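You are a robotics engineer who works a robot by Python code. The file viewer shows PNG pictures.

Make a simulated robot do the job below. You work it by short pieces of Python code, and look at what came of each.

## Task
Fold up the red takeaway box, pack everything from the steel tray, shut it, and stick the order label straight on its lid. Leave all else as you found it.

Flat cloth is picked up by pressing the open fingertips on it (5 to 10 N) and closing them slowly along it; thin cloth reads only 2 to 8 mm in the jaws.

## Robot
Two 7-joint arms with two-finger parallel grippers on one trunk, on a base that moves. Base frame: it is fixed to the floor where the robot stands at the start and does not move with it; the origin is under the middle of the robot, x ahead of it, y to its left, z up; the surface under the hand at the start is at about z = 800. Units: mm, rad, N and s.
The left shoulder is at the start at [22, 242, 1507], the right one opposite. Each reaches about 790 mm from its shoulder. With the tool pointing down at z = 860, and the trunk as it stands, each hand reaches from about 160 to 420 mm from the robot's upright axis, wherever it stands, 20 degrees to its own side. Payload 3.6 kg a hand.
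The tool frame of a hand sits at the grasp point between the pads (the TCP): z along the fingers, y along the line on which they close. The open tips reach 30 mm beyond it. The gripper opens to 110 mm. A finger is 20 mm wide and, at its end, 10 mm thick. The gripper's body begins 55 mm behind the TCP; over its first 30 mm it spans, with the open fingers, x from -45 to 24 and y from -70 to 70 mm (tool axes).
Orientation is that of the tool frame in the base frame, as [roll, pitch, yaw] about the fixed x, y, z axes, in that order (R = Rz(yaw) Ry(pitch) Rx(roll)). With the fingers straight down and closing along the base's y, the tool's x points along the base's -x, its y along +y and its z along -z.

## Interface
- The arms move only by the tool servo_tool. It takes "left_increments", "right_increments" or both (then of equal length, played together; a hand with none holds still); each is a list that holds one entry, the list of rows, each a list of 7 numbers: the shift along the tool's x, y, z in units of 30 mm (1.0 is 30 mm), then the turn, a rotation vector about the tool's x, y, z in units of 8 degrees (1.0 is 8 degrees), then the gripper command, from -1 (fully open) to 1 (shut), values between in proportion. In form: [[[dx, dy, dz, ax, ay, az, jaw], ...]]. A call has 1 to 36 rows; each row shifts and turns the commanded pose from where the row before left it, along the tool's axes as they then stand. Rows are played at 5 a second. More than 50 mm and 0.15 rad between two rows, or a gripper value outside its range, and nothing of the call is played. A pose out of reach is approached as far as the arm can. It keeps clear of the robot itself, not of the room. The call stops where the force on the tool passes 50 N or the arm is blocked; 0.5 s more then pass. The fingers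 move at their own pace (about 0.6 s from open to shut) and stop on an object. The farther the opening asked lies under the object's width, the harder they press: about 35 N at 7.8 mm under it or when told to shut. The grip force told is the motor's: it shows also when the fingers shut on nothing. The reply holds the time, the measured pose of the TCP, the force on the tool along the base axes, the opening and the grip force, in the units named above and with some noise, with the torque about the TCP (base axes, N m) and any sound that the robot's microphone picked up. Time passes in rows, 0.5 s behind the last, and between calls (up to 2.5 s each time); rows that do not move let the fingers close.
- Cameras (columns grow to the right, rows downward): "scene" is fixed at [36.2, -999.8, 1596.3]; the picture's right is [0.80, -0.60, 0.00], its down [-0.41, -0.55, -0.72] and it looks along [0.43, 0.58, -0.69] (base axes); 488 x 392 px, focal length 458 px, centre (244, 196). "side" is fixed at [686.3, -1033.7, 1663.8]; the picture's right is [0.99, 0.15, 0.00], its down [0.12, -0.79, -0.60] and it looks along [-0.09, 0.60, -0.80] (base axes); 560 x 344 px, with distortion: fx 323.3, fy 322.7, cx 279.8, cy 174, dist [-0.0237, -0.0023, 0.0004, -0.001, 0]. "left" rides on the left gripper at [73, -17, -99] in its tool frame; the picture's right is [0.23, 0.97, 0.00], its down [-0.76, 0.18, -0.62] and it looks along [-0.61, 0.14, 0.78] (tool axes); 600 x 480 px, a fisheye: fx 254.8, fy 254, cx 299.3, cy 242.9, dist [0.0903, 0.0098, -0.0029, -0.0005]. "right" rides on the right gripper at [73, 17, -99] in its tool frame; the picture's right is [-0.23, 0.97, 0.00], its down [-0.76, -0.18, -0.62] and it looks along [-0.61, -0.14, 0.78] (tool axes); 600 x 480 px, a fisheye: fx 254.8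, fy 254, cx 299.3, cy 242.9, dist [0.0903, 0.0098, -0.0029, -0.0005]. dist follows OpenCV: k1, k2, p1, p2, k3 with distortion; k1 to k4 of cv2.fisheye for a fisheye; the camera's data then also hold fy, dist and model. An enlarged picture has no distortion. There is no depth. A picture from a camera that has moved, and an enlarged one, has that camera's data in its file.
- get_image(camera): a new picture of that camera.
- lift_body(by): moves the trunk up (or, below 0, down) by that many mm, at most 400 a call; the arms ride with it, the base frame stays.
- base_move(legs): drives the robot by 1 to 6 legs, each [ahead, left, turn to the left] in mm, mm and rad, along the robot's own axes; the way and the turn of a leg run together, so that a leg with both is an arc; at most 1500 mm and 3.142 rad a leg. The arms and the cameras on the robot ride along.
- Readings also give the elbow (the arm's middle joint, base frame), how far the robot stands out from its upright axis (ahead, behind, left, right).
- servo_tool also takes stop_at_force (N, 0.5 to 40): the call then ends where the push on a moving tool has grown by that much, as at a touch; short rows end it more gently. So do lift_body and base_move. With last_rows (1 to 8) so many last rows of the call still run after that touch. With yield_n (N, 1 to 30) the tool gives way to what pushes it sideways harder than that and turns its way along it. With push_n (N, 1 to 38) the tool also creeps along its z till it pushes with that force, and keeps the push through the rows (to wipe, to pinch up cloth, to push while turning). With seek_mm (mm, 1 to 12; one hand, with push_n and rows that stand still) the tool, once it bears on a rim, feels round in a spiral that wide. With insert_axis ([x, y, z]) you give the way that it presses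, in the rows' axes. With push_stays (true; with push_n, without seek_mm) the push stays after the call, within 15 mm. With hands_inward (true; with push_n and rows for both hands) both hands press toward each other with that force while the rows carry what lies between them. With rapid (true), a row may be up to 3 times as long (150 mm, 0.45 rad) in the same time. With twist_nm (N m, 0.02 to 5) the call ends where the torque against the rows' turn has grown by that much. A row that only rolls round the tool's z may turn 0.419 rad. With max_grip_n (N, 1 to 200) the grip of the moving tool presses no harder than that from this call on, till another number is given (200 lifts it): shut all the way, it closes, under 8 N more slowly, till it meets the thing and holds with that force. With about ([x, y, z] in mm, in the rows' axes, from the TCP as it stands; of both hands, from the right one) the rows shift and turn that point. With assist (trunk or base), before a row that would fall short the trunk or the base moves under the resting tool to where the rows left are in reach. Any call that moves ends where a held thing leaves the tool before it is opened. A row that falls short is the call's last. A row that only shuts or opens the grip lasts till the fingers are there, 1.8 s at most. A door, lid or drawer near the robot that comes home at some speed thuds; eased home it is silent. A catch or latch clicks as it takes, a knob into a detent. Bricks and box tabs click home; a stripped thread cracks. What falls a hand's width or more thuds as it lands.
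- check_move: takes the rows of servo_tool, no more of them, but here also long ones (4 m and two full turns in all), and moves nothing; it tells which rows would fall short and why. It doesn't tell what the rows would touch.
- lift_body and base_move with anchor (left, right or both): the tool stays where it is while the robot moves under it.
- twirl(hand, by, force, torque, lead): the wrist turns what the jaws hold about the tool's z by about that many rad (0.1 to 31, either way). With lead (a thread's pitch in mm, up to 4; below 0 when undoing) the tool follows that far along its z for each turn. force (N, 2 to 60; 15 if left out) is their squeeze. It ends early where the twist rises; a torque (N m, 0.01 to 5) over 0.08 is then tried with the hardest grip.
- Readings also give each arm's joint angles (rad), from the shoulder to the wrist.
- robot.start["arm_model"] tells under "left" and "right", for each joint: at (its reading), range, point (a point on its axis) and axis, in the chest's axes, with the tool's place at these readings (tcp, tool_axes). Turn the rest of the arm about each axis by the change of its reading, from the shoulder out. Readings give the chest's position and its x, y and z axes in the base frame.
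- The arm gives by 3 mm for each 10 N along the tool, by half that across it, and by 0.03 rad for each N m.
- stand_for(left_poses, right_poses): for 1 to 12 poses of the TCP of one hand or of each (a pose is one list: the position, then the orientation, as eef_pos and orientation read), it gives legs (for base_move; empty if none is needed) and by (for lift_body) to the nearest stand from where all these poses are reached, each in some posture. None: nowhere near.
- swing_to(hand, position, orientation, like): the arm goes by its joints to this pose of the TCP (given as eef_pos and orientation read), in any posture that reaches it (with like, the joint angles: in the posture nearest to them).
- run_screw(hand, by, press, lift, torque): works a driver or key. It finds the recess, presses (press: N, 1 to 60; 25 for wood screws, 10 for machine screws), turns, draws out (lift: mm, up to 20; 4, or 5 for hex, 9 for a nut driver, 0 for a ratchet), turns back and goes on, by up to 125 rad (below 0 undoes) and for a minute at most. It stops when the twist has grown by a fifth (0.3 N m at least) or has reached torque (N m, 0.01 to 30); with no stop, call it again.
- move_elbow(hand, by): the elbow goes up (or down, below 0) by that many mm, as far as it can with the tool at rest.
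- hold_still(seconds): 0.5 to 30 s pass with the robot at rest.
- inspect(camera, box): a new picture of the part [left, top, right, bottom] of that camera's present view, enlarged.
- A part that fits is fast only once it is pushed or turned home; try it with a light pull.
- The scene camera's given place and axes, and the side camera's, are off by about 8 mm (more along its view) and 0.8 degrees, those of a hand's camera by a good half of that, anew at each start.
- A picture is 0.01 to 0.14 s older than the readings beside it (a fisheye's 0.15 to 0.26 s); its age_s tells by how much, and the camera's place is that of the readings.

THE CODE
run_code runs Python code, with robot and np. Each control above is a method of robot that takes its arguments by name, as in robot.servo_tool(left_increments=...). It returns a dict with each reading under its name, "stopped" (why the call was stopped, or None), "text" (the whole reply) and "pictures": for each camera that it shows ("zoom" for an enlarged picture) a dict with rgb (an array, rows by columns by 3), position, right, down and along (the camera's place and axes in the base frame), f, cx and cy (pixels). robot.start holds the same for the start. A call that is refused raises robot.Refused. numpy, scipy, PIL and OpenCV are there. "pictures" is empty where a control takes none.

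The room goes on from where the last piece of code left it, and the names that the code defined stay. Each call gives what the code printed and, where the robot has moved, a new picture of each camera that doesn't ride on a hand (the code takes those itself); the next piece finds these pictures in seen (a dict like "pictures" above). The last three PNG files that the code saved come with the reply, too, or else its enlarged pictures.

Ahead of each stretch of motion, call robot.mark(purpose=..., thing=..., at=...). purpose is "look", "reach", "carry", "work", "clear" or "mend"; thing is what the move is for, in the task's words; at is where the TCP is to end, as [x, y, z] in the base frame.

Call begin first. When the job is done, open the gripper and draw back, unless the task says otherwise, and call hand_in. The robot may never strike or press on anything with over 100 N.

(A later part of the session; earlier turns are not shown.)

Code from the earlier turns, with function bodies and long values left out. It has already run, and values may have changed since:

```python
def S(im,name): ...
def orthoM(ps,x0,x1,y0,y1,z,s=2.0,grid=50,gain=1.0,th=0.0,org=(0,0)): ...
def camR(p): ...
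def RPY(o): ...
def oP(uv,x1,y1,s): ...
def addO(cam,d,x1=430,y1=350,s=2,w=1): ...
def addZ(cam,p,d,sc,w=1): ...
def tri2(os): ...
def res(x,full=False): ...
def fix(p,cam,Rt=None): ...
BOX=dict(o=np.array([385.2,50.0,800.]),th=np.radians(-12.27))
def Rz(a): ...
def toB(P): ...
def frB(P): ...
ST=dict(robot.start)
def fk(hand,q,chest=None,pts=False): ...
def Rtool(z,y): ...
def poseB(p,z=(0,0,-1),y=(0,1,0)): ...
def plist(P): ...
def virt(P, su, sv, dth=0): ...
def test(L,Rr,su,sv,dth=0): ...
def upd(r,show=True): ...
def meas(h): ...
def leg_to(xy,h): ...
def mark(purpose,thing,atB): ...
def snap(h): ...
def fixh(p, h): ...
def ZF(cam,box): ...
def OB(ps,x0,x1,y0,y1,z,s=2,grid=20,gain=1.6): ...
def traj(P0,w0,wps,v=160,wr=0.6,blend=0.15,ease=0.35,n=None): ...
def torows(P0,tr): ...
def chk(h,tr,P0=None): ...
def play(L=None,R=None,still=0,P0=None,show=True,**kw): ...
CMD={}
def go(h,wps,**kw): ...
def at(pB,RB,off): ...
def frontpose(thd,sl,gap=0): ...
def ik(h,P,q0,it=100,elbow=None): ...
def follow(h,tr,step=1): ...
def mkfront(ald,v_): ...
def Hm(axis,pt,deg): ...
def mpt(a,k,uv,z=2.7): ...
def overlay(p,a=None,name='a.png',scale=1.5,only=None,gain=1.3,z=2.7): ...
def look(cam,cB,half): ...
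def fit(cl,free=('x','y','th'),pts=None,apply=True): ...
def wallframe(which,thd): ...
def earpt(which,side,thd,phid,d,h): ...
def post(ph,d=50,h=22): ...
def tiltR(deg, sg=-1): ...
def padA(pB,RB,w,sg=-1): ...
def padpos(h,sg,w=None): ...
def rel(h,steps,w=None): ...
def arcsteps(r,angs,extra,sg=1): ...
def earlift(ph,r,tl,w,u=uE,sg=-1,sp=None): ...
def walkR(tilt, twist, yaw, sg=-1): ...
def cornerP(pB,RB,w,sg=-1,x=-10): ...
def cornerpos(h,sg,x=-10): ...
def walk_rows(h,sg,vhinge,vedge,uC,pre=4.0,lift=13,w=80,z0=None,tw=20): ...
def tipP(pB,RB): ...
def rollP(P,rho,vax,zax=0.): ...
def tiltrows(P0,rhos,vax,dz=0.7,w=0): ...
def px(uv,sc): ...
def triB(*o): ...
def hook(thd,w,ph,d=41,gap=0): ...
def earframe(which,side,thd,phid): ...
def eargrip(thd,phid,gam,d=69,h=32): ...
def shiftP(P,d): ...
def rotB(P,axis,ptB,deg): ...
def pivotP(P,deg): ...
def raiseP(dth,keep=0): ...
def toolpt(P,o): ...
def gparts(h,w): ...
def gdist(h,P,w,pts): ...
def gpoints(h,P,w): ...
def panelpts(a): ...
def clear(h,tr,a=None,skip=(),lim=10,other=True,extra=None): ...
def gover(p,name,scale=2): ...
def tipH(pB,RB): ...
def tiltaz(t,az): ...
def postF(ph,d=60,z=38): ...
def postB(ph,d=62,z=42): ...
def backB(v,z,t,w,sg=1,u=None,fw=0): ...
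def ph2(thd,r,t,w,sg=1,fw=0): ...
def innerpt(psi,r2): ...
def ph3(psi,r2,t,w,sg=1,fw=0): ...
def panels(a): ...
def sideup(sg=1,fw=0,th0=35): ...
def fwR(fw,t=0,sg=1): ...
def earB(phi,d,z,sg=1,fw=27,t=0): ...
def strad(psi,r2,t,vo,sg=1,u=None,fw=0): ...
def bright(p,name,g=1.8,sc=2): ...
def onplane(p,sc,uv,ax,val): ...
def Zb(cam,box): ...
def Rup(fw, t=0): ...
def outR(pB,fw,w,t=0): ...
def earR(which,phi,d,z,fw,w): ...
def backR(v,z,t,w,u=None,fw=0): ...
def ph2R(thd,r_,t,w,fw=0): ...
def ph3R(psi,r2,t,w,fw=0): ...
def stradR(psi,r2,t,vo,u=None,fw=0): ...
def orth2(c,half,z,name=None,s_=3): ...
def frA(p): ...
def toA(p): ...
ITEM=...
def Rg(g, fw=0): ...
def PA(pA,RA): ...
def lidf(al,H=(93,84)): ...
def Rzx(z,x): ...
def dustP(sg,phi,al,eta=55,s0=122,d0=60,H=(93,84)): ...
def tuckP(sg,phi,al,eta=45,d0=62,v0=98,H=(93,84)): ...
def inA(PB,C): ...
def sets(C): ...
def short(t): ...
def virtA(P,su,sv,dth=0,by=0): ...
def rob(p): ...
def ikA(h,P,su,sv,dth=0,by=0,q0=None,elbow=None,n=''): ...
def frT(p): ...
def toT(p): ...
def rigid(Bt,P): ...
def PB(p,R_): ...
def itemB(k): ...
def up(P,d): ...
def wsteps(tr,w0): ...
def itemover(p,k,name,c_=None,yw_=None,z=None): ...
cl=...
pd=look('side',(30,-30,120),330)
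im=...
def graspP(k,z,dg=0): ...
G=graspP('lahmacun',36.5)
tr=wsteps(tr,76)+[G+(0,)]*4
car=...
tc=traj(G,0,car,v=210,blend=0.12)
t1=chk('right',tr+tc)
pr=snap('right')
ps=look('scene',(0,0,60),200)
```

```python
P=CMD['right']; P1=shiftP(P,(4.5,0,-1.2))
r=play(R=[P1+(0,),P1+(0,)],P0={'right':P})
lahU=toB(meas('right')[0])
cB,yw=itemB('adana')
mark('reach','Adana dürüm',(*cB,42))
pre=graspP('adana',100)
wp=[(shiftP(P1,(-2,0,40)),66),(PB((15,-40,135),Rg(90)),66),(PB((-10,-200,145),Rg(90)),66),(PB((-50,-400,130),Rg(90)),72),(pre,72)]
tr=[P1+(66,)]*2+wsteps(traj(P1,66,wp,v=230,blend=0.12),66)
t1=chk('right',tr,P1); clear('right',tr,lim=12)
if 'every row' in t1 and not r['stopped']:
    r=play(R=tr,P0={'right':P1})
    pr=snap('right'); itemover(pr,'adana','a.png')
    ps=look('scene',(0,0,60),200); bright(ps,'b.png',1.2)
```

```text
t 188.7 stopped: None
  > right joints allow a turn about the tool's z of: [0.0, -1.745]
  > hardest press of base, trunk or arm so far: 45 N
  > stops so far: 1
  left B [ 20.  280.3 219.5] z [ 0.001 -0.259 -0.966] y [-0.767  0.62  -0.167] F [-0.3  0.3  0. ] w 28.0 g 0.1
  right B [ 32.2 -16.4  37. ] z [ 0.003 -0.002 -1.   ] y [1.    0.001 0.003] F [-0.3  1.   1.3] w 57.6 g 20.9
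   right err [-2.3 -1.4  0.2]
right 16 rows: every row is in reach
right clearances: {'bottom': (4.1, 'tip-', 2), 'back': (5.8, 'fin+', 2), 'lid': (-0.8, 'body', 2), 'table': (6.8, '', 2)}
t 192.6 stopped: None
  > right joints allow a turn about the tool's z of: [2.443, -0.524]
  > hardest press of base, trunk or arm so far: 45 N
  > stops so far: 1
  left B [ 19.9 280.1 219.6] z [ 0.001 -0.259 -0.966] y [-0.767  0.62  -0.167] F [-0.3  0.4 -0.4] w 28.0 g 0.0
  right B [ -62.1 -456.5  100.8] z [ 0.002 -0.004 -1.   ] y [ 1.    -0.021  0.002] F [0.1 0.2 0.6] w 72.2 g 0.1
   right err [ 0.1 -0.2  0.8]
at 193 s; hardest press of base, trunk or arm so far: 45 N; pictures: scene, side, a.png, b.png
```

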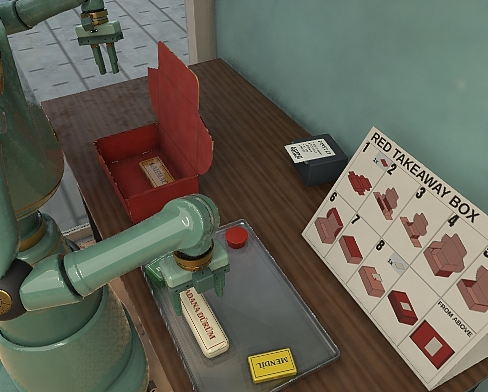

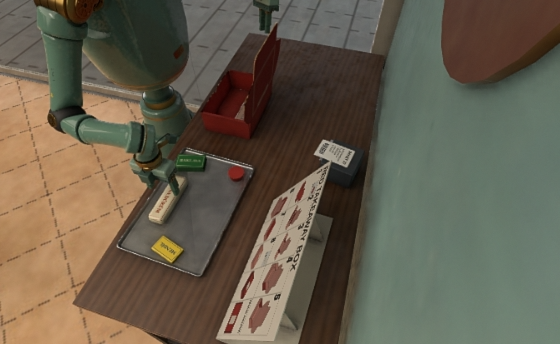

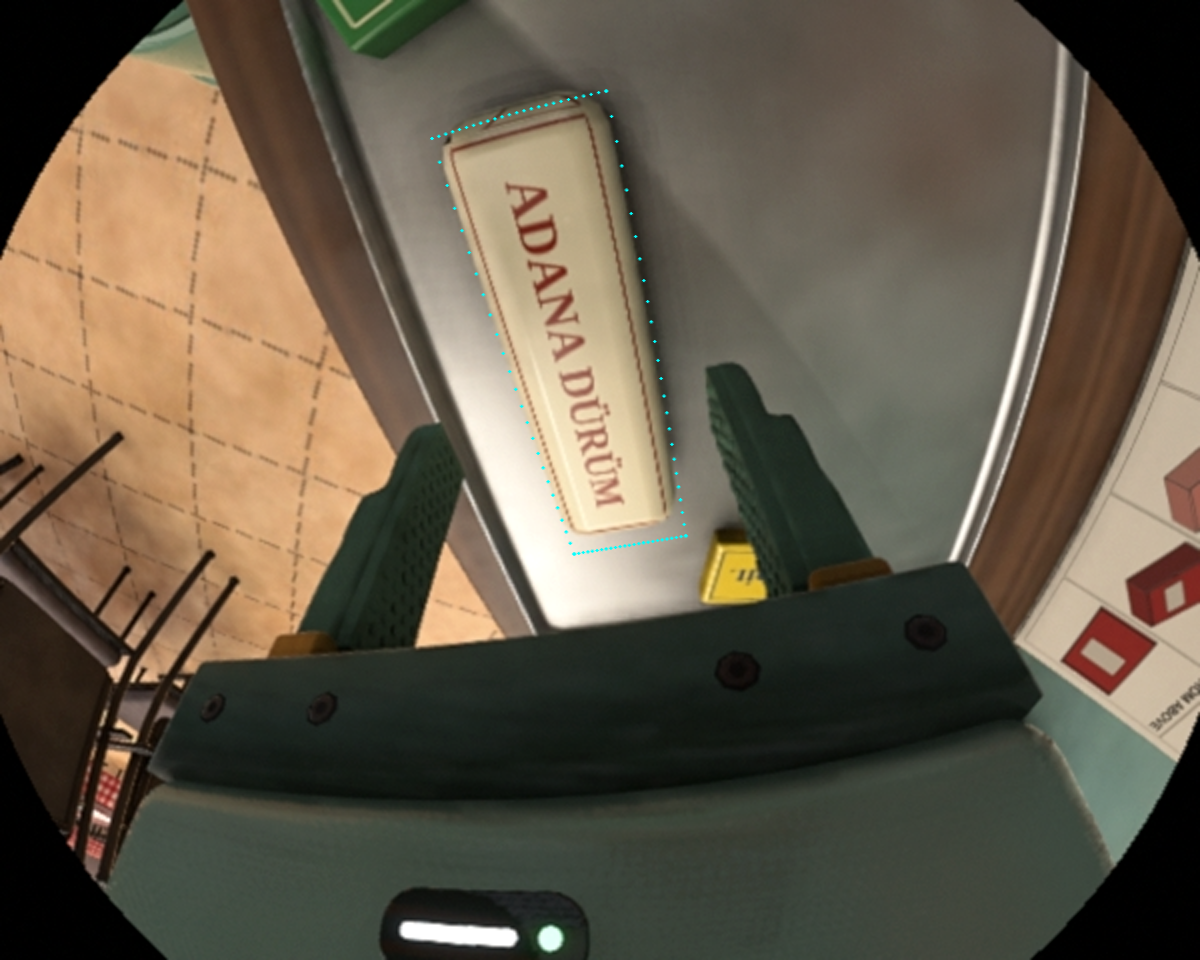

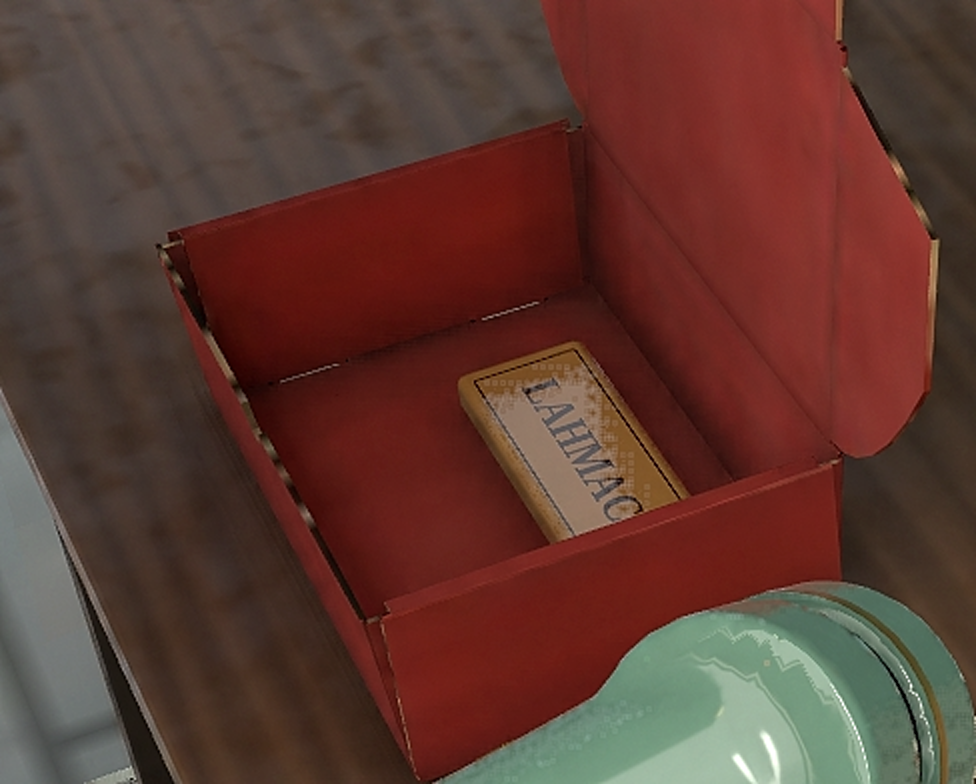

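```python
def pickplace(k,z,w0,car,thing,dg=0,G=None,v=210):
    if G is None: G=graspP(k,z,dg)
    tr=wsteps(go('right',[(G,w0)],v=120),w0)+[G+(0,)]*4
    tc=traj(G,0,car(G),v=v,blend=0.12)
    t1=chk('right',tr+tc); clear('right',[(t[0],t[1],ITEM[k]['W']) for t in tc],lim=12)
    if 'every row' not in t1: return None
    mark('reach',thing,toB(G[0]))
    r=play(R=tr)
    w=r['right_grip_width']
    if r['stopped'] or abs(w-ITEM[k]['W'])>6: print('check the grasp'); return r
    mark('carry',thing,toB(tc[-1][0]))
    return play(R=tc,P0={'right':CMD['right']})
ITEM['adana']['W']=47
r=pickplace('adana',40,72,lambda G:[(shiftP(G,(0,0,50)),0),(PB((-55,-370,130),Rg(90)),0),(PB((-45,-220,148),Rg(90)),0),(PB((-41,-55,148),Rg(90)),0),(PB((-40,-28,112),Rg(90)),0),(PB((-40,-28,62),Rg(90)),0),(PB((-40,-28,41),Rg(90)),0,70)],'Adana dürüm')
pr=snap('right'); overlay(pr,name='a.png',scale=2,only=['bottom','iL','back','front'])
```

```text
right 26 rows: every row is in reach
right clearances: {'front': (9.3, 'fin-', 17), 'bottom': (8.3, 'tip-', 17), 'table': (11.0, '', 17)}
t 195.7 stopped: None
  > left_mean force: [-0.18, 0.4, -0.31]
  > right_mean force: [-0.82, -0.13, 0.64]
  > right joints allow a turn about the tool's z of: [1.571, -0.524]
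  > hardest press of base, trunk or arm so far: 45 N
  > stops so far: 1
  left B [ 19.9 280.1 219.5] z [ 0.001 -0.259 -0.966] y [-0.767  0.62  -0.167] F [ 0.5 -0.1  0.5] w 28.0 g 0.0
  right B [ -61.3 -457.5   39.8] z [-0.002 -0.003 -1.   ] y [ 1.    -0.019 -0.002] F [-0.6 -0.4  1.5] w 51.8 g 17.2
   right err [ 0.9 -1.1 -0.2]
t 199.6 stopped: None
  > right joints allow a turn about the tool's z of: [0.0, -1.92]
  > hardest press of base, trunk or arm so far: 45 N
  > stops so far: 1
  left B [ 20.  280.3 219.4] z [ 0.001 -0.259 -0.966] y [-0.767  0.62  -0.167] F [ 0.4 -1.2 -0.8] w 28.0 g 0.0
  right B [-41.4 -27.6  43.3] z [-0.003  0.    -1.   ] y [ 1.    -0.005 -0.003] F [ 0.4 -0.4 -2.3] w 51.8 g 17.7
   right err [-1.4  0.4  2.3]
at 200 s; hardest press of base, trunk or arm so far: 45 N; pictures: scene, side, a.png
```

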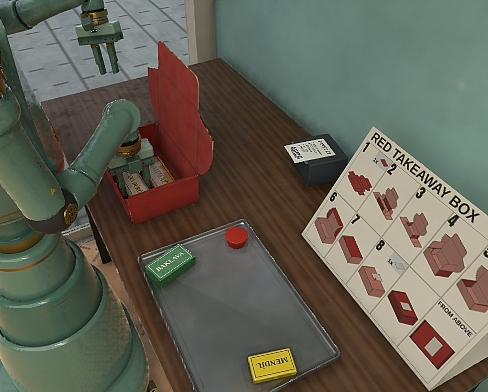

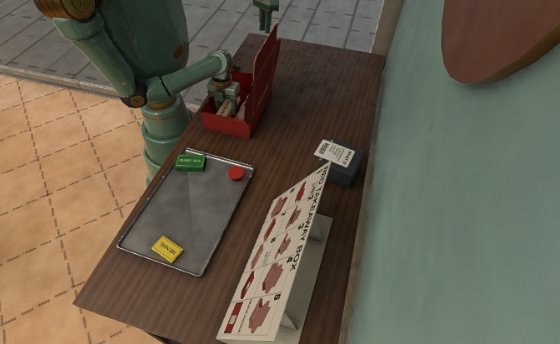

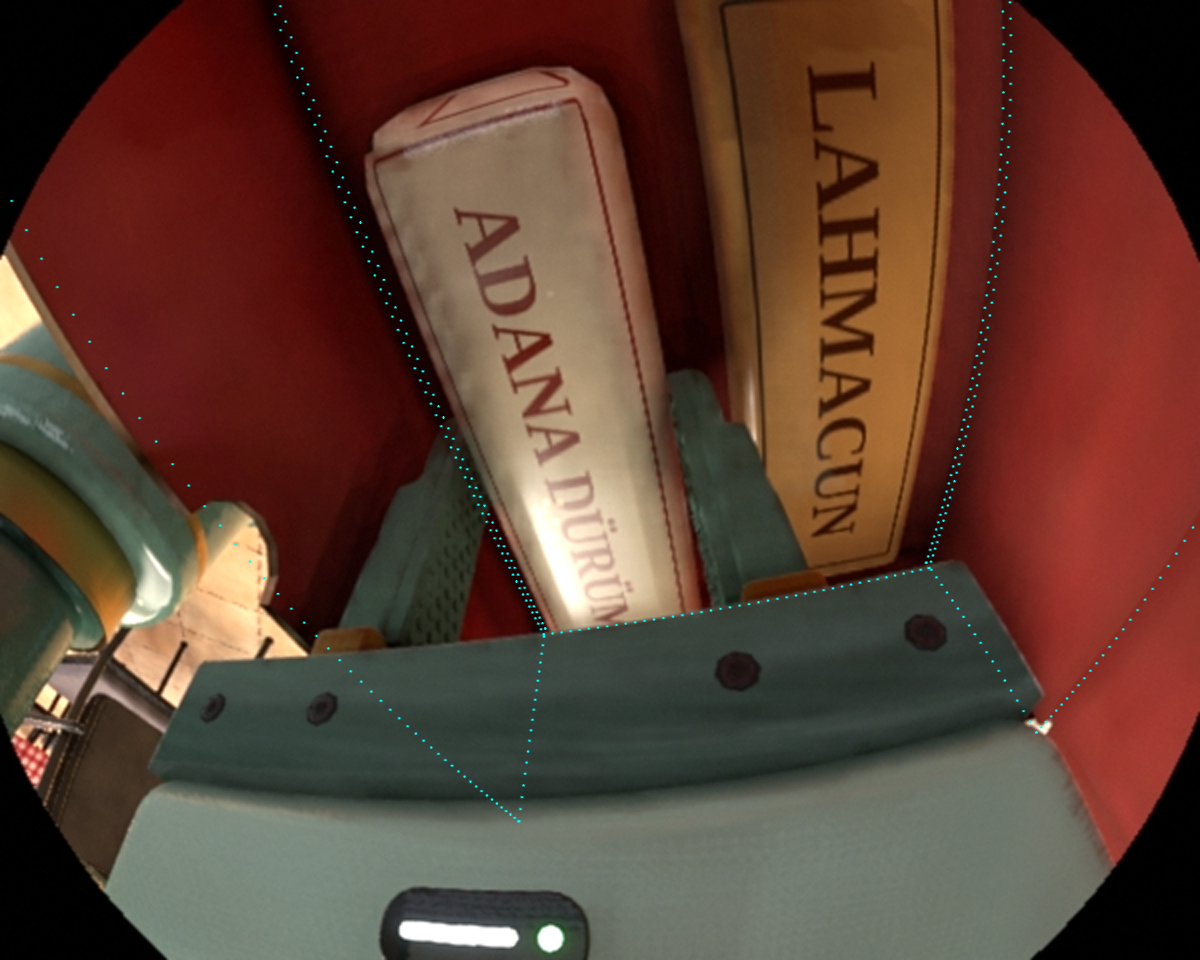

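```python
def letgo(d,wopen,wps,k,thing,v=230):
    P=CMD['right']; P1=shiftP(P,d)
    mark('reach',thing,toB(wps[-1][0][0]))
    tr=[P1+(0,)]*2+[P1+(wopen,)]*2+wsteps(traj(P1,wopen,[(shiftP(P1,(0,0,40)),wopen)]+wps,v=v,blend=0.12),wopen)
    t1=chk('right',tr,P); clear('right',[(t[0],t[1],max(t[2],wopen)) for t in tr],lim=12)
    if 'every row' not in t1: return None
    r=play(R=tr,P0={'right':P})
    pr=snap('right'); itemover(pr,k,'a.png')
    ps=look('scene',(0,0,60),200); bright(ps,'b.png',1.2)
    return pr
pre=graspP('sauce',95,dg=-38.5)
pr=letgo((1,0,-3),58,[(PB((-35,-45,138),Rg(90)),58),(PB((-10,-200,145),Rg(72)),58),(PB((45,-310,130),Rg(54)),66),(pre,66)],'sauce','sauce cup')
```

```text
right 16 rows: every row is in reach
right clearances: {'bottom': (5.3, 'tip-', 4), 'front': (4.4, 'fin-', 1), 'table': (8.0, '', 1)}
t 203.5 stopped: None
  > right joints allow a turn about the tool's z of: [1.745, -1.745]
  > hardest press of base, trunk or arm so far: 45 N
  > stops so far: 1
  left B [ 20.  280.2 219.5] z [ 0.001 -0.259 -0.966] y [-0.767  0.62  -0.167] F [-0.9 -0.6  0.1] w 28.0 g 0.0
  right B [ 100.5 -303.7   95. ] z [-0.002  0.    -1.   ] y [ 0.706 -0.708 -0.002] F [ 1.2 -0.2  0.3] w 66.0 g 0.0
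   right err [-1.5 -0.5  0. ]
at 203 s; hardest press of base, trunk or arm so far: 45 N; pictures: scene, side, a.png, b.png
```

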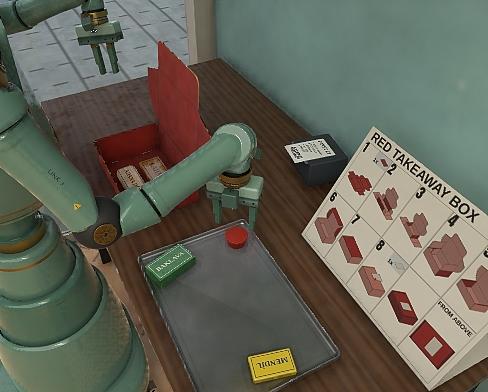

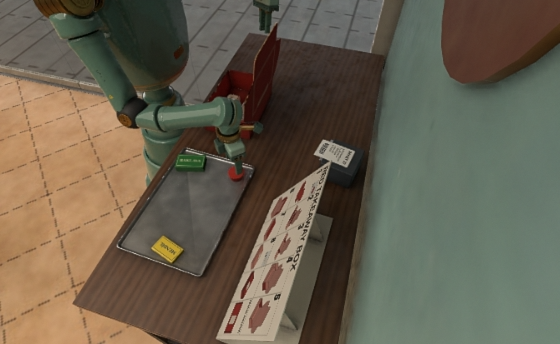

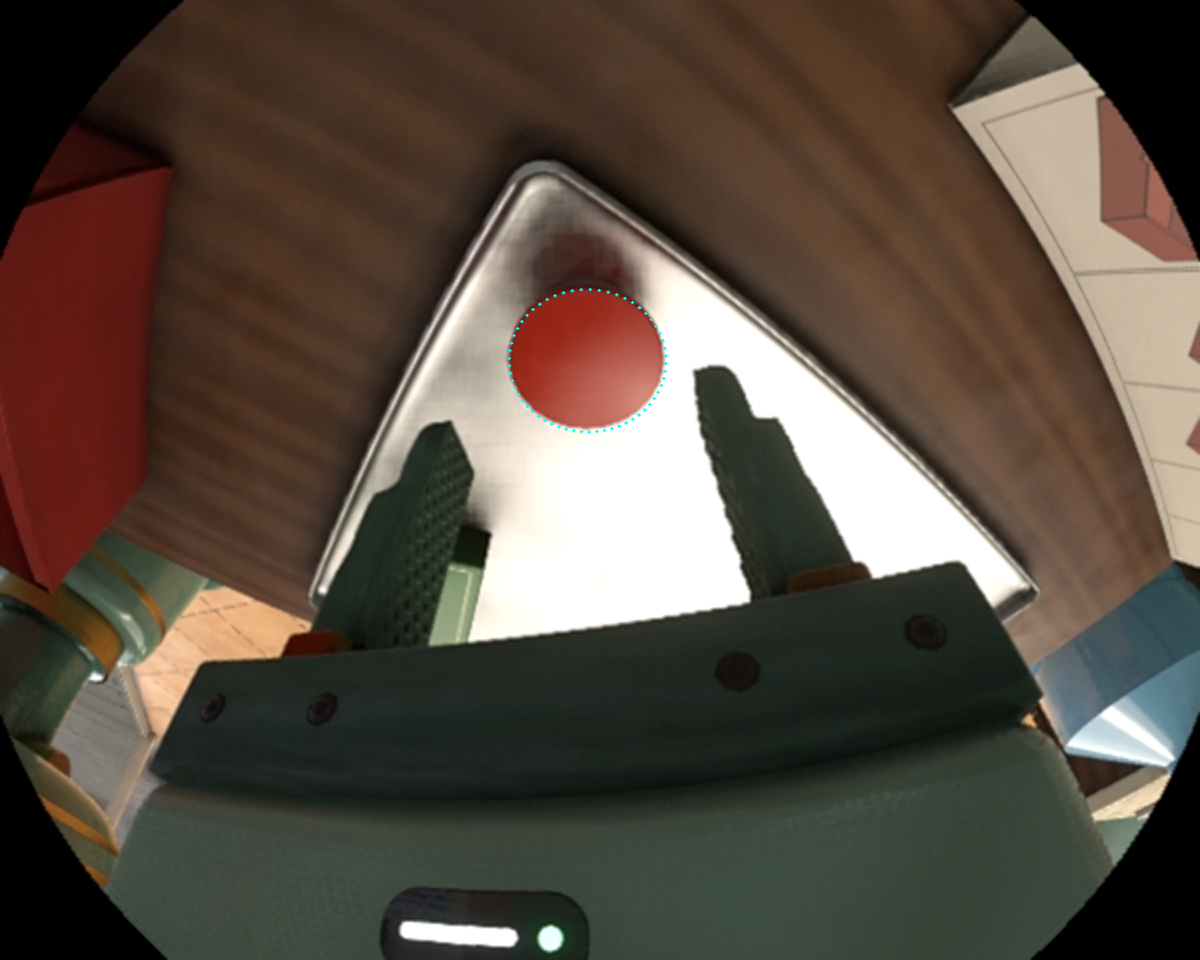

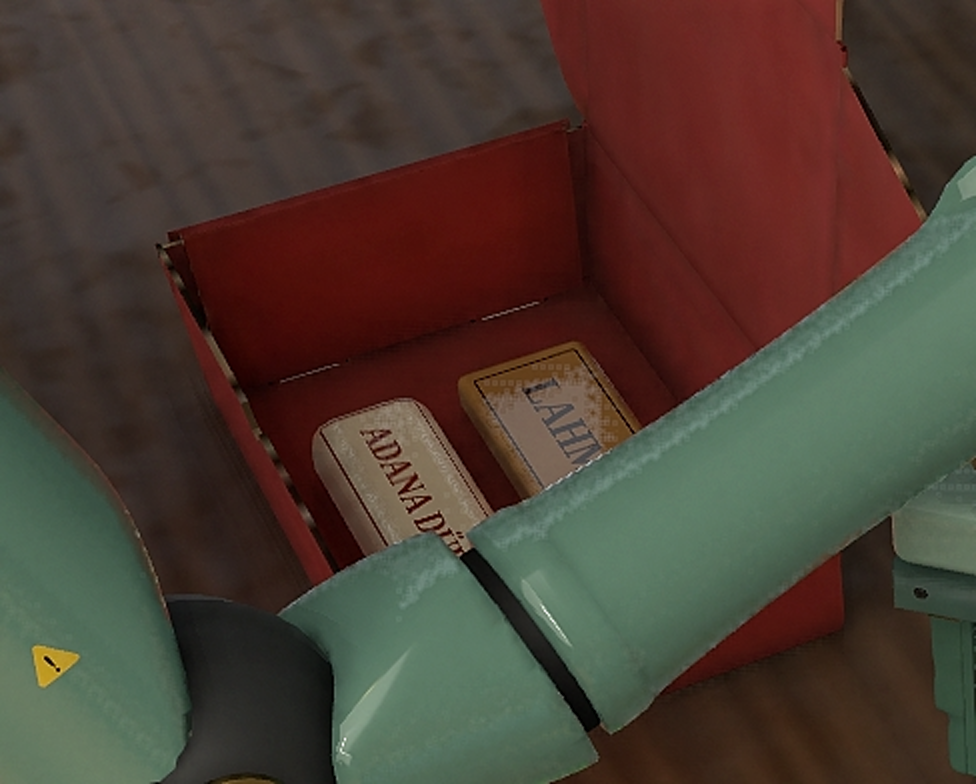

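```python
r=pickplace('sauce',42,66,lambda G:[(shiftP(G,(-2,0,50)),0),(PB((45,-300,128),Rg(54)),0),(PB((-15,-200,145),Rg(70)),0),(PB((-32,40,140),Rg(88)),0),(PB((-35,85,105),Rg(90)),0),(PB((-35,86,62),Rg(90)),0),(PB((-35,86,42.5),Rg(90)),0,70)],'sauce cup',dg=-38.5)
pr=snap('right'); overlay(pr,name='a.png',scale=2,only=['bottom','iL','back','front'])
```

```text
right 25 rows: right hand would fall short: row 21 (row 21: the arm would meet the robot's body; short by 9.0 mm and 0.0 rad; the last pose is in reach with the trunk moved by -50.0 mm; with assist the robot looks for a place from which the rows are in reach)
right clearances: {'dR': (8.8, 'cam', 4.5), 'front': (11.6, 'fin-', 17), 'bottom': (9.8, 'tip-', 17)}
at 203 s; hardest press of base, trunk or arm so far: 45 N; pictures: scene, side, a.png
```

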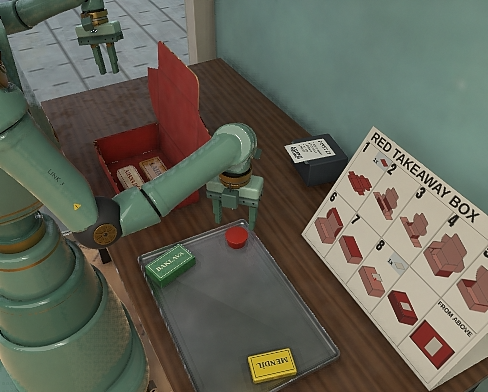

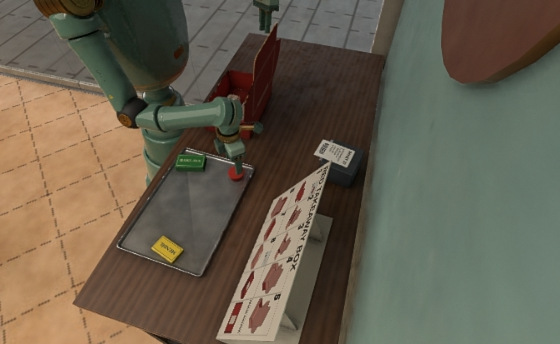

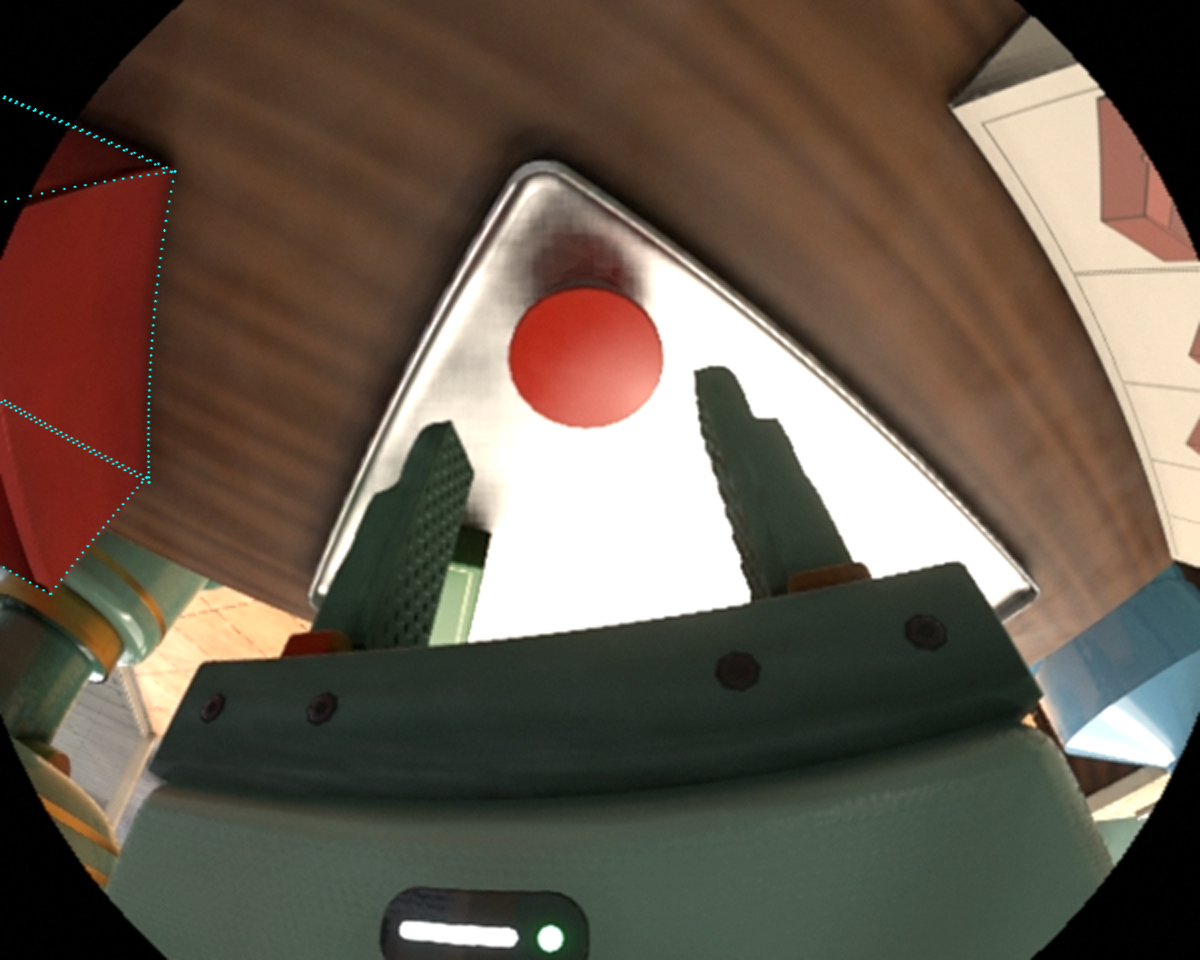

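```python
G=graspP('sauce',42,-38.5)
carS=lambda G:[(shiftP(G,(-2,-2,50)),0),(PB((40,-312,128),Rg(52)),0),(PB((-20,-200,145),Rg(70)),0),(PB((-30,40,140),Rg(88)),0),(PB((-33,85,105),Rg(90)),0),(PB((-34,86,62),Rg(90)),0),(PB((-34,86,42.5),Rg(90)),0,70)]
tc=traj(G,0,carS(G),v=210,blend=0.12)
follow('right',tc,2)
for by in (0,50,70,90):
    print(by,end=' '); chk('right',[shiftP(t,(-0.11*by,0,by))+(0,) for t in [G+(0,)]+tc])
clear('right',[(t[0],t[1],53) for t in tc],lim=25)
```

```text
1 [ 0.31  0.1  -0.01  1.47  2.5   2.15 -1.53] 0.0 elb [-188. -300.  225.] wr [ 101. -304.  243.]
3 [ 0.26  0.26 -0.11  1.75  2.47  2.47 -1.65] 0.0 elb [-207. -344.  227.] wr [  71. -308.  298.]
5 [ 0.17  0.37 -0.26  2.01  2.46  2.65 -1.7 ] 0.0 elb [-235. -374.  230.] wr [  20. -274.  324.]
7 [ 0.2   0.38 -0.52  2.13  2.4   2.75 -1.69] 0.0 elb [-228. -369.  229.] wr [ -14. -203.  333.]
9 [ 0.31  0.26 -0.75  2.06  2.32  2.79 -1.65] 0.0 elb [-199. -329.  226.] wr [ -23. -125.  333.]
11 [ 0.38  0.07 -0.89  1.91  2.26  2.77 -1.63] 0.0 elb [-179. -268.  227.] wr [-27. -45. 332.]
13 [ 0.38 -0.16 -0.94  1.68  2.24  2.63 -1.61] 0.0 elb [-181. -196.  235.] wr [-30.  33. 325.]
15 [ 0.27 -0.36 -0.84  1.38  2.27  2.24 -1.5 ] 0.0 elb [-217. -139.  243.] wr [-33.  83. 277.]
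17 [ 0.23 -0.39 -0.77  1.24  2.32  2.01 -1.41] 0.0 elb [-227. -129.  245.] wr [-34.  86. 236.]
18 [ 0.22 -0.39 -0.77  1.23  2.33  1.99 -1.41] 0.0 elb [-228. -129.  245.] wr [-34.  86. 233.]
0 right 19 rows: right hand would fall short: row 16, 17, 18, 19 (row 16: the arm would meet the robot's body; short by 34.0 mm and 0.017 rad; another posture of the arm reaches the last pose; with assist the robot looks for a place from which the rows are in reach)
50 right 19 rows: right hand would fall short: row 17 (row 17: the arm would meet the robot's body; short by 17.0 mm and 0.0 rad; another posture of the arm reaches the last pose; with assist the robot looks for a place from which the rows are in reach)
70 right 19 rows: every row is in reach
90 right 19 rows: every row is in reach
right clearances: {'table': (12.5, '', 18), 'dR': (17.2, 'cam', 5), 'front': (11.9, 'rail', 18), 'bottom': (9.8, 'tip-', 18), 'rL': (19.5, 'rail', 18), 'iL': (19.5, 'rail', 18), 'eFL': (24.2, 'rail', 18), 'oL': (24.7, 'rail', 18)}
at 203 s; hardest press of base, trunk or arm so far: 45 N; pictures: scene, side
```

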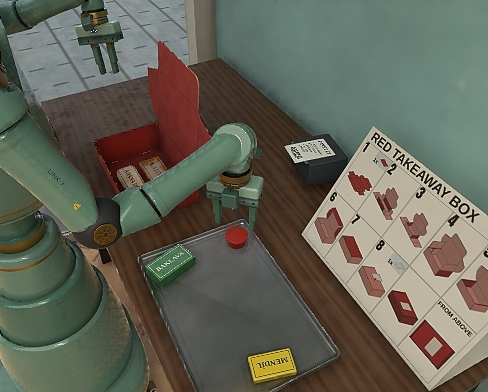

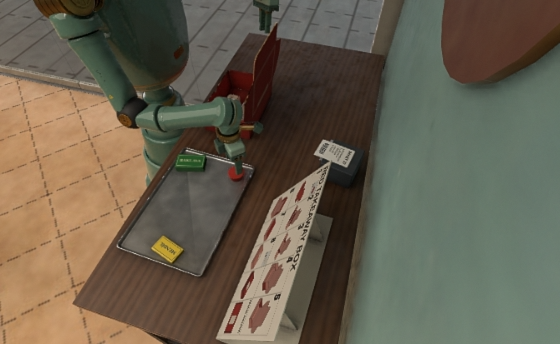

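```python
mark('reach','sauce cup',toB(G[0]))
r=upd(robot.lift_body(by=-80,anchor='right'))
print(r['chest position'],r['right_joint angles'],toB(np.array(r['right_elbow'])))
if not r['stopped']:
    r=pickplace('sauce',42,66,carS,'sauce cup',dg=-38.5)
    pr=snap('right'); overlay(pr,name='a.png',scale=2,only=['bottom','iL','back','front'])
```

```text
t 205.4 stopped: None
  > hardest press of base, trunk or arm so far: 45 N
  > stops so far: 1
  left B [ 19.6 279.3 139. ] z [ 0.001 -0.259 -0.966] y [-0.767  0.62  -0.167] F [ 0.3 -0.8  0.5] w 28.0 g 0.0
  right B [  99.9 -303.1   95.4] z [-0.001 -0.    -1.   ] y [ 0.707 -0.707 -0.   ] F [ 0.4  0.1 -0.1] w 66.0 g 0.2
[104.8, -87.9, 1239.7] [0.454, 0.436, -0.271, 1.845, 2.491, 2.766, -1.599] [-153.982 -392.578  180.9  ]
right 26 rows: every row is in reach
right clearances: {'bottom': (9.8, 'tip-', 18), 'front': (11.9, 'rail', 18)}
t 208.1 stopped: None
  > left_mean force: [-0.46, 0.24, -0.02]
  > right_mean force: [0.13, -0.11, 0.0]
  > right joints allow a turn about the tool's z of: [2.094, -1.745]
  > hardest press of base, trunk or arm so far: 45 N
  > stops so far: 1
  left B [ 19.7 279.5 138.7] z [ 0.001 -0.259 -0.966] y [-0.767  0.62  -0.167] F [0.8 0.5 0.2] w 28.0 g 0.1
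  right B [ 100.3 -304.    39.6] z [-0.005  0.    -1.   ] y [ 0.707 -0.707 -0.004] F [-0.4 -0.1  0. ] w 51.3 g 20.8
   right err [-1.6 -0.9 -2.4]
t 212.2 stopped: None
  > right joints allow a turn about the tool's z of: [0.0, -1.92]
  > hardest press of base, trunk or arm so far: 45 N
  > stops so far: 1
  left B [ 19.7 279.6 138.6] z [ 0.001 -0.259 -0.966] y [-0.767  0.62  -0.167] F [-0.1 -0.   0. ] w 28.0 g 0.0
  right B [-31.4  85.2  43.4] z [ 0.002 -0.    -1.   ] y [ 1.    -0.004  0.002] F [-0.1  0.6 -0.4] w 51.3 g 20.7
   right err [ 2.6 -0.8  0.9]
at 212 s; hardest press of base, trunk or arm so far: 45 N; pictures: scene, side, a.png
```

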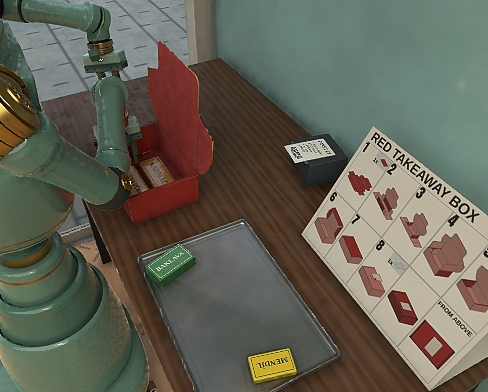

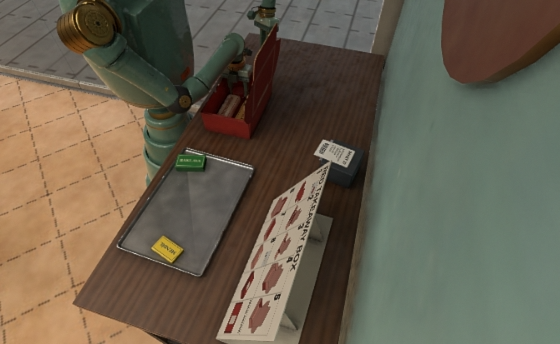

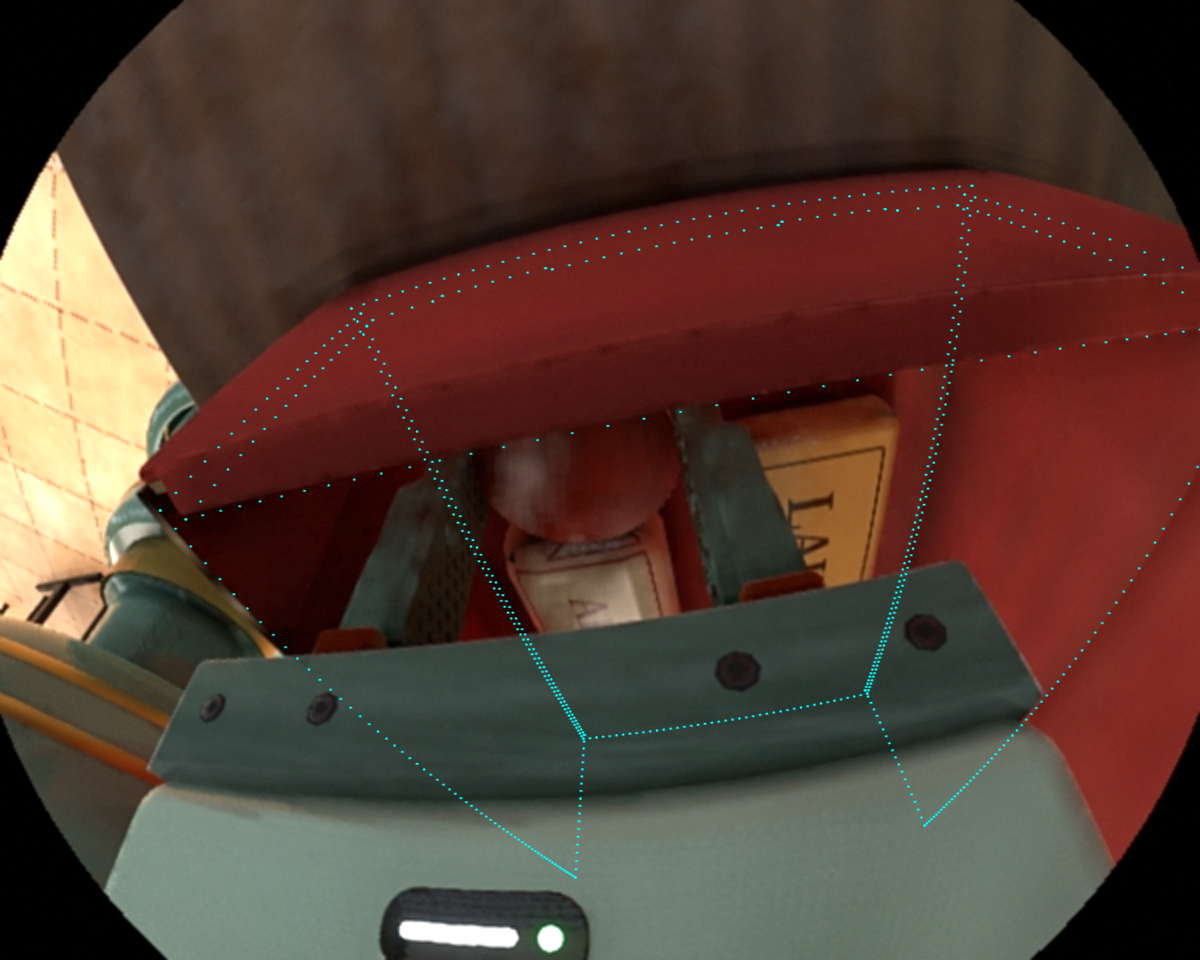

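```python
pre=graspP('mendil',85)
pr=letgo((0,0,-3.3),61,[(PB((-32,60,125),Rg(90)),61),(PB((-25,-80,135),Rg(88)),61),(PB((-15,-200,135),Rg(85)),66),(PB((0,-520,115),Rg(77)),96),(pre,96)],'mendil','mendil pack',v=260)
```

```text
right 21 rows: every row is in reach
right clearances: {'bottom': (6.5, 'tip+', 1), 'front': (8.0, 'fin-', 4), 'table': (9.2, '', 1)}
Traceback (most recent call last):
  File "code122", line 2, in <module>
    pr=letgo((0,0,-3.3),61,[(PB((-32,60,125),Rg(90)),61),(PB((-25,-80,135),Rg(88)),61),(PB((-15,-200,135),Rg(85)),66),(PB((0,-520,115),Rg(77)),96),(pre,96)],'mendil','mendil pack',v=260)
  File "code118", line 7, in letgo
    r=play(R=tr,P0={'right':P})
  File "code16", line 50, in play
    r=upd(robot.servo_tool(**args,**kw),show)
          ~~~~~~~~~~~~~~~~^^^^^^^^^^^^^
Refused: row 9 steps farther than a row can; nothing moved
at 212 s; hardest press of base, trunk or arm so far: 45 N; pictures: scene, side
```

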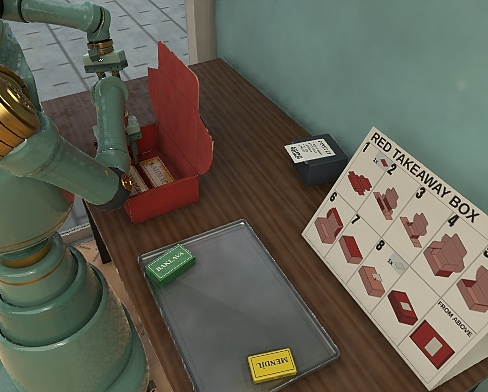

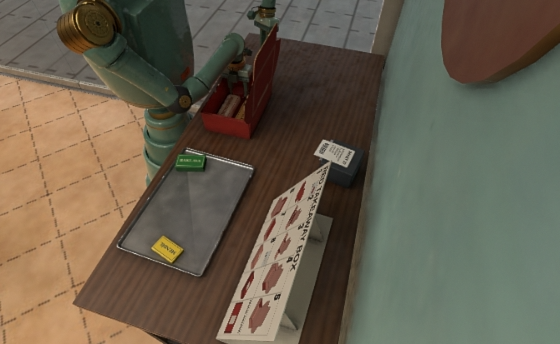

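```python
pr=letgo((0,0,-3.3),61,[(PB((-32,60,125),Rg(90)),61),(PB((-25,-80,135),Rg(88)),61),(PB((-15,-200,135),Rg(85)),66),(PB((0,-520,115),Rg(77)),96),(pre,96)],'mendil','mendil pack',v=235)
print(ST['right_joint angles'],toB(np.array(ST['right_elbow'])))
```

```text
right 23 rows: every row is in reach
right clearances: {'bottom': (6.5, 'tip+', 1), 'front': (8.0, 'fin-', 4), 'table': (9.2, '', 1)}
t 217.3 stopped: None
  > right joints allow a turn about the tool's z of: [6.283, -0.349]
  > hardest press of base, trunk or arm so far: 45 N
  > stops so far: 1
  left B [ 19.7 279.3 138.8] z [ 0.003 -0.258 -0.966] y [-0.766  0.62  -0.167] F [ 0.2  0.3 -0.4] w 28.0 g 0.0
  right B [   9.8 -603.7   84. ] z [-0.     0.005 -1.   ] y [ 0.959 -0.285 -0.002] F [-0.3 -0.1 -0.2] w 96.4 g 0.1
   right err [ 0.7 -0.2 -1. ]
[0.157, 0.681, 0.49, 1.545, 2.8, 2.438, -2.639] [-240.467 -475.25   202.3  ]
at 217 s; hardest press of base, trunk or arm so far: 45 N; pictures: scene, side, a.png, b.png
```

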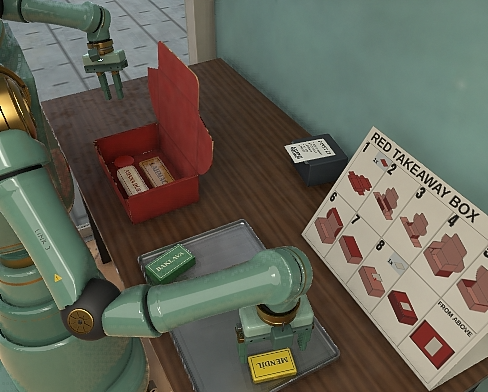

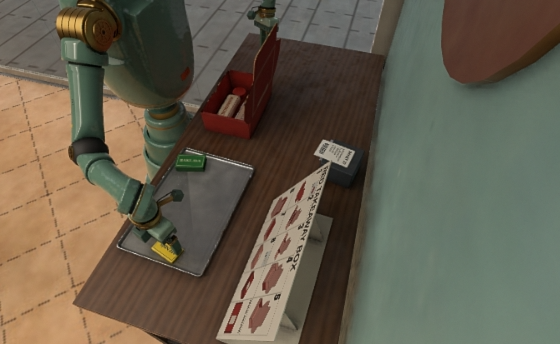

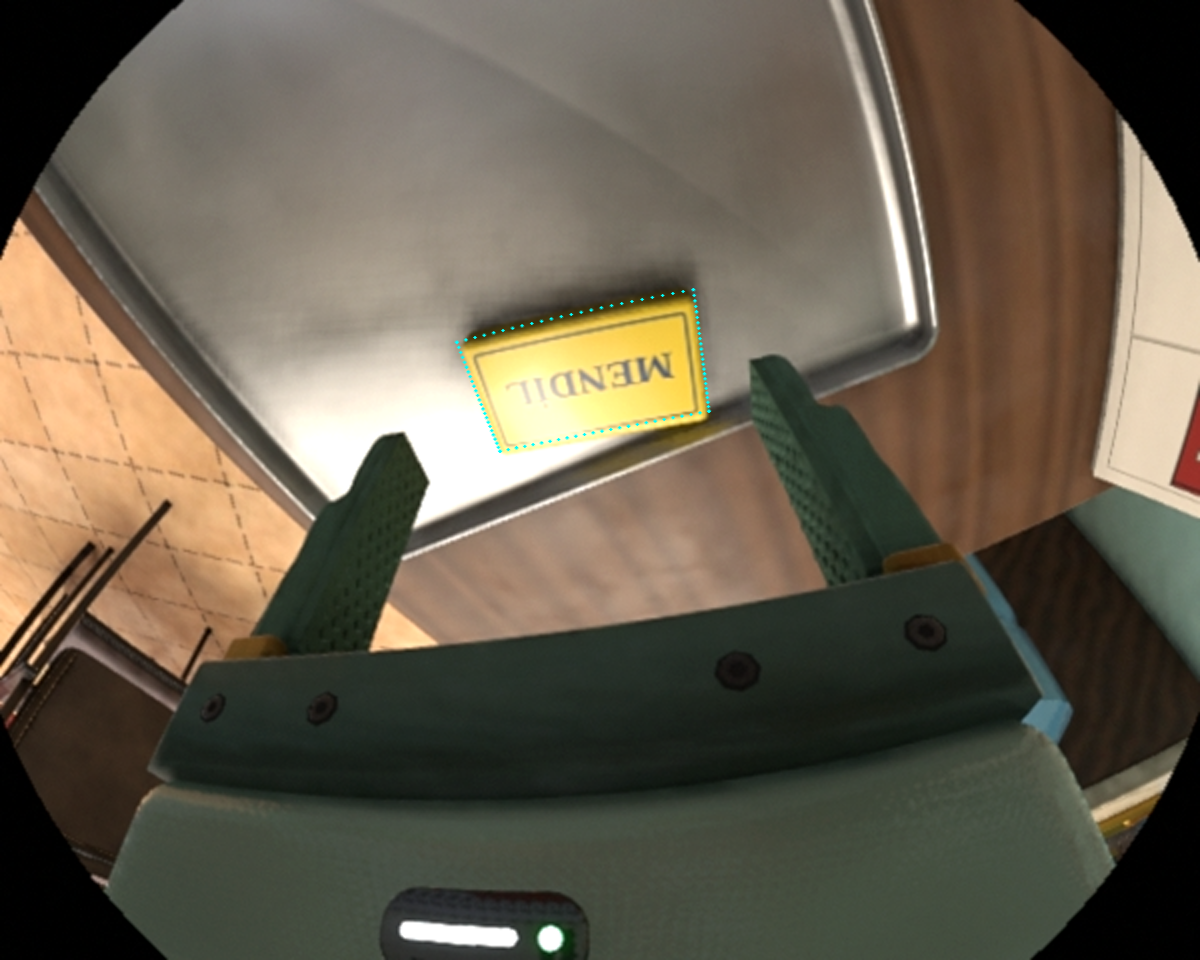

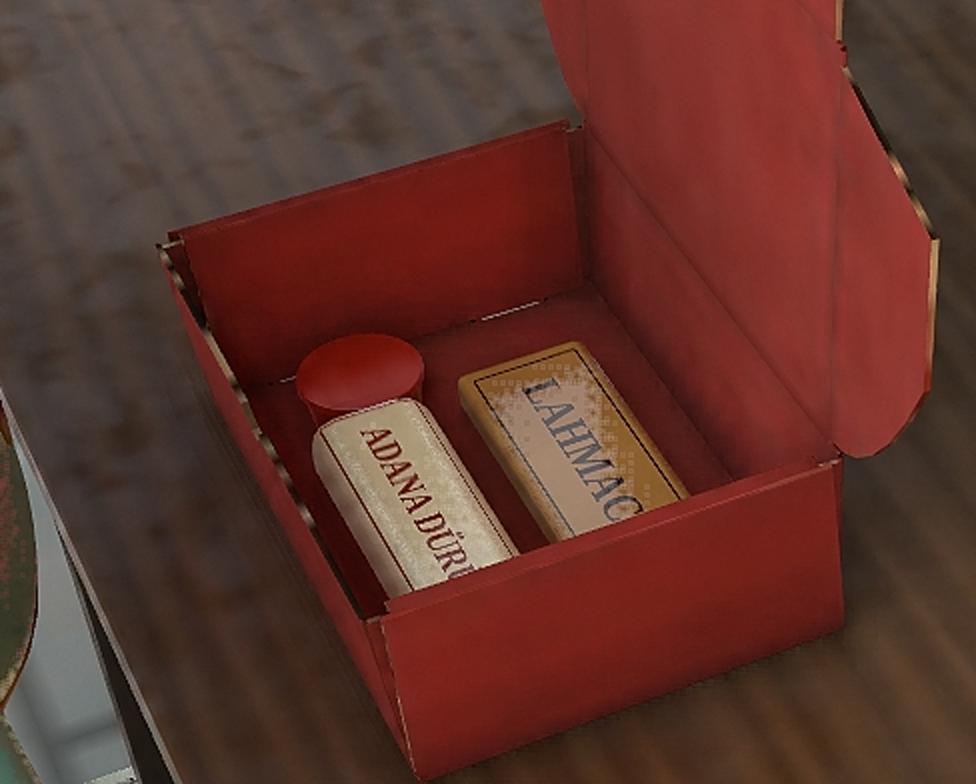

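```python
G=shiftP(graspP('mendil',37.5),(0,-1.5,0))
r=pickplace('mendil',37.5,96,lambda G:[(shiftP(G,(-3,10,45)),0),(PB((-15,-420,125),Rg(50)),0),(PB((-35,-210,140),Rg(15)),0),(PB((-40,-70,138),Rg(0)),0),(PB((-40,-42,105),Rg(0)),0),(PB((-40,-40,72),Rg(0)),0,70)],'mendil pack',G=G,v=220)
pr=snap('right'); overlay(pr,name='a.png',scale=2,only=['bottom','iL','back','front'])
pd=look('side',(0,0,50),200); bright(pd,'b.png',1.4)
```

```text
right 27 rows: every row is in reach
right clearances: {}
t 220.2 stopped: None
  > left_mean force: [-0.07, -0.04, -0.23]
  > right_mean force: [0.2, -0.23, 0.87]
  > right joints allow a turn about the tool's z of: [6.283, -0.349]
  > hardest press of base, trunk or arm so far: 45 N
  > stops so far: 1
  left B [ 19.7 279.3 138.7] z [ 0.001 -0.259 -0.966] y [-0.767  0.62  -0.167] F [ 1.1 -0.7  0.9] w 28.0 g 0.1
  right B [   8.4 -605.1   36.3] z [-0.002 -0.001 -1.   ] y [ 0.961 -0.275 -0.002] F [ 0.2 -0.5  0.9] w 78.1 g 19.4
   right err [-0.7 -0.1 -1.2]
t 224.4 stopped: None
  > right joints allow a turn about the tool's z of: [3.142, -3.491]
  > hardest press of base, trunk or arm so far: 45 N
  > stops so far: 1
  left B [ 19.6 279.4 138.7] z [ 0.001 -0.259 -0.966] y [-0.767  0.62  -0.167] F [0.  0.5 0.3] w 28.0 g 0.0
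  right B [-44.6 -41.6  69.7] z [ 0.002 -0.003 -1.   ] y [ 0.007 -1.     0.003] F [-0.5 -0.5 -0.3] w 78.1 g 20.1
   right err [-4.6 -1.6 -2.3]
at 224 s; hardest press of base, trunk or arm so far: 45 N; pictures: scene, side, a.png, b.png
```

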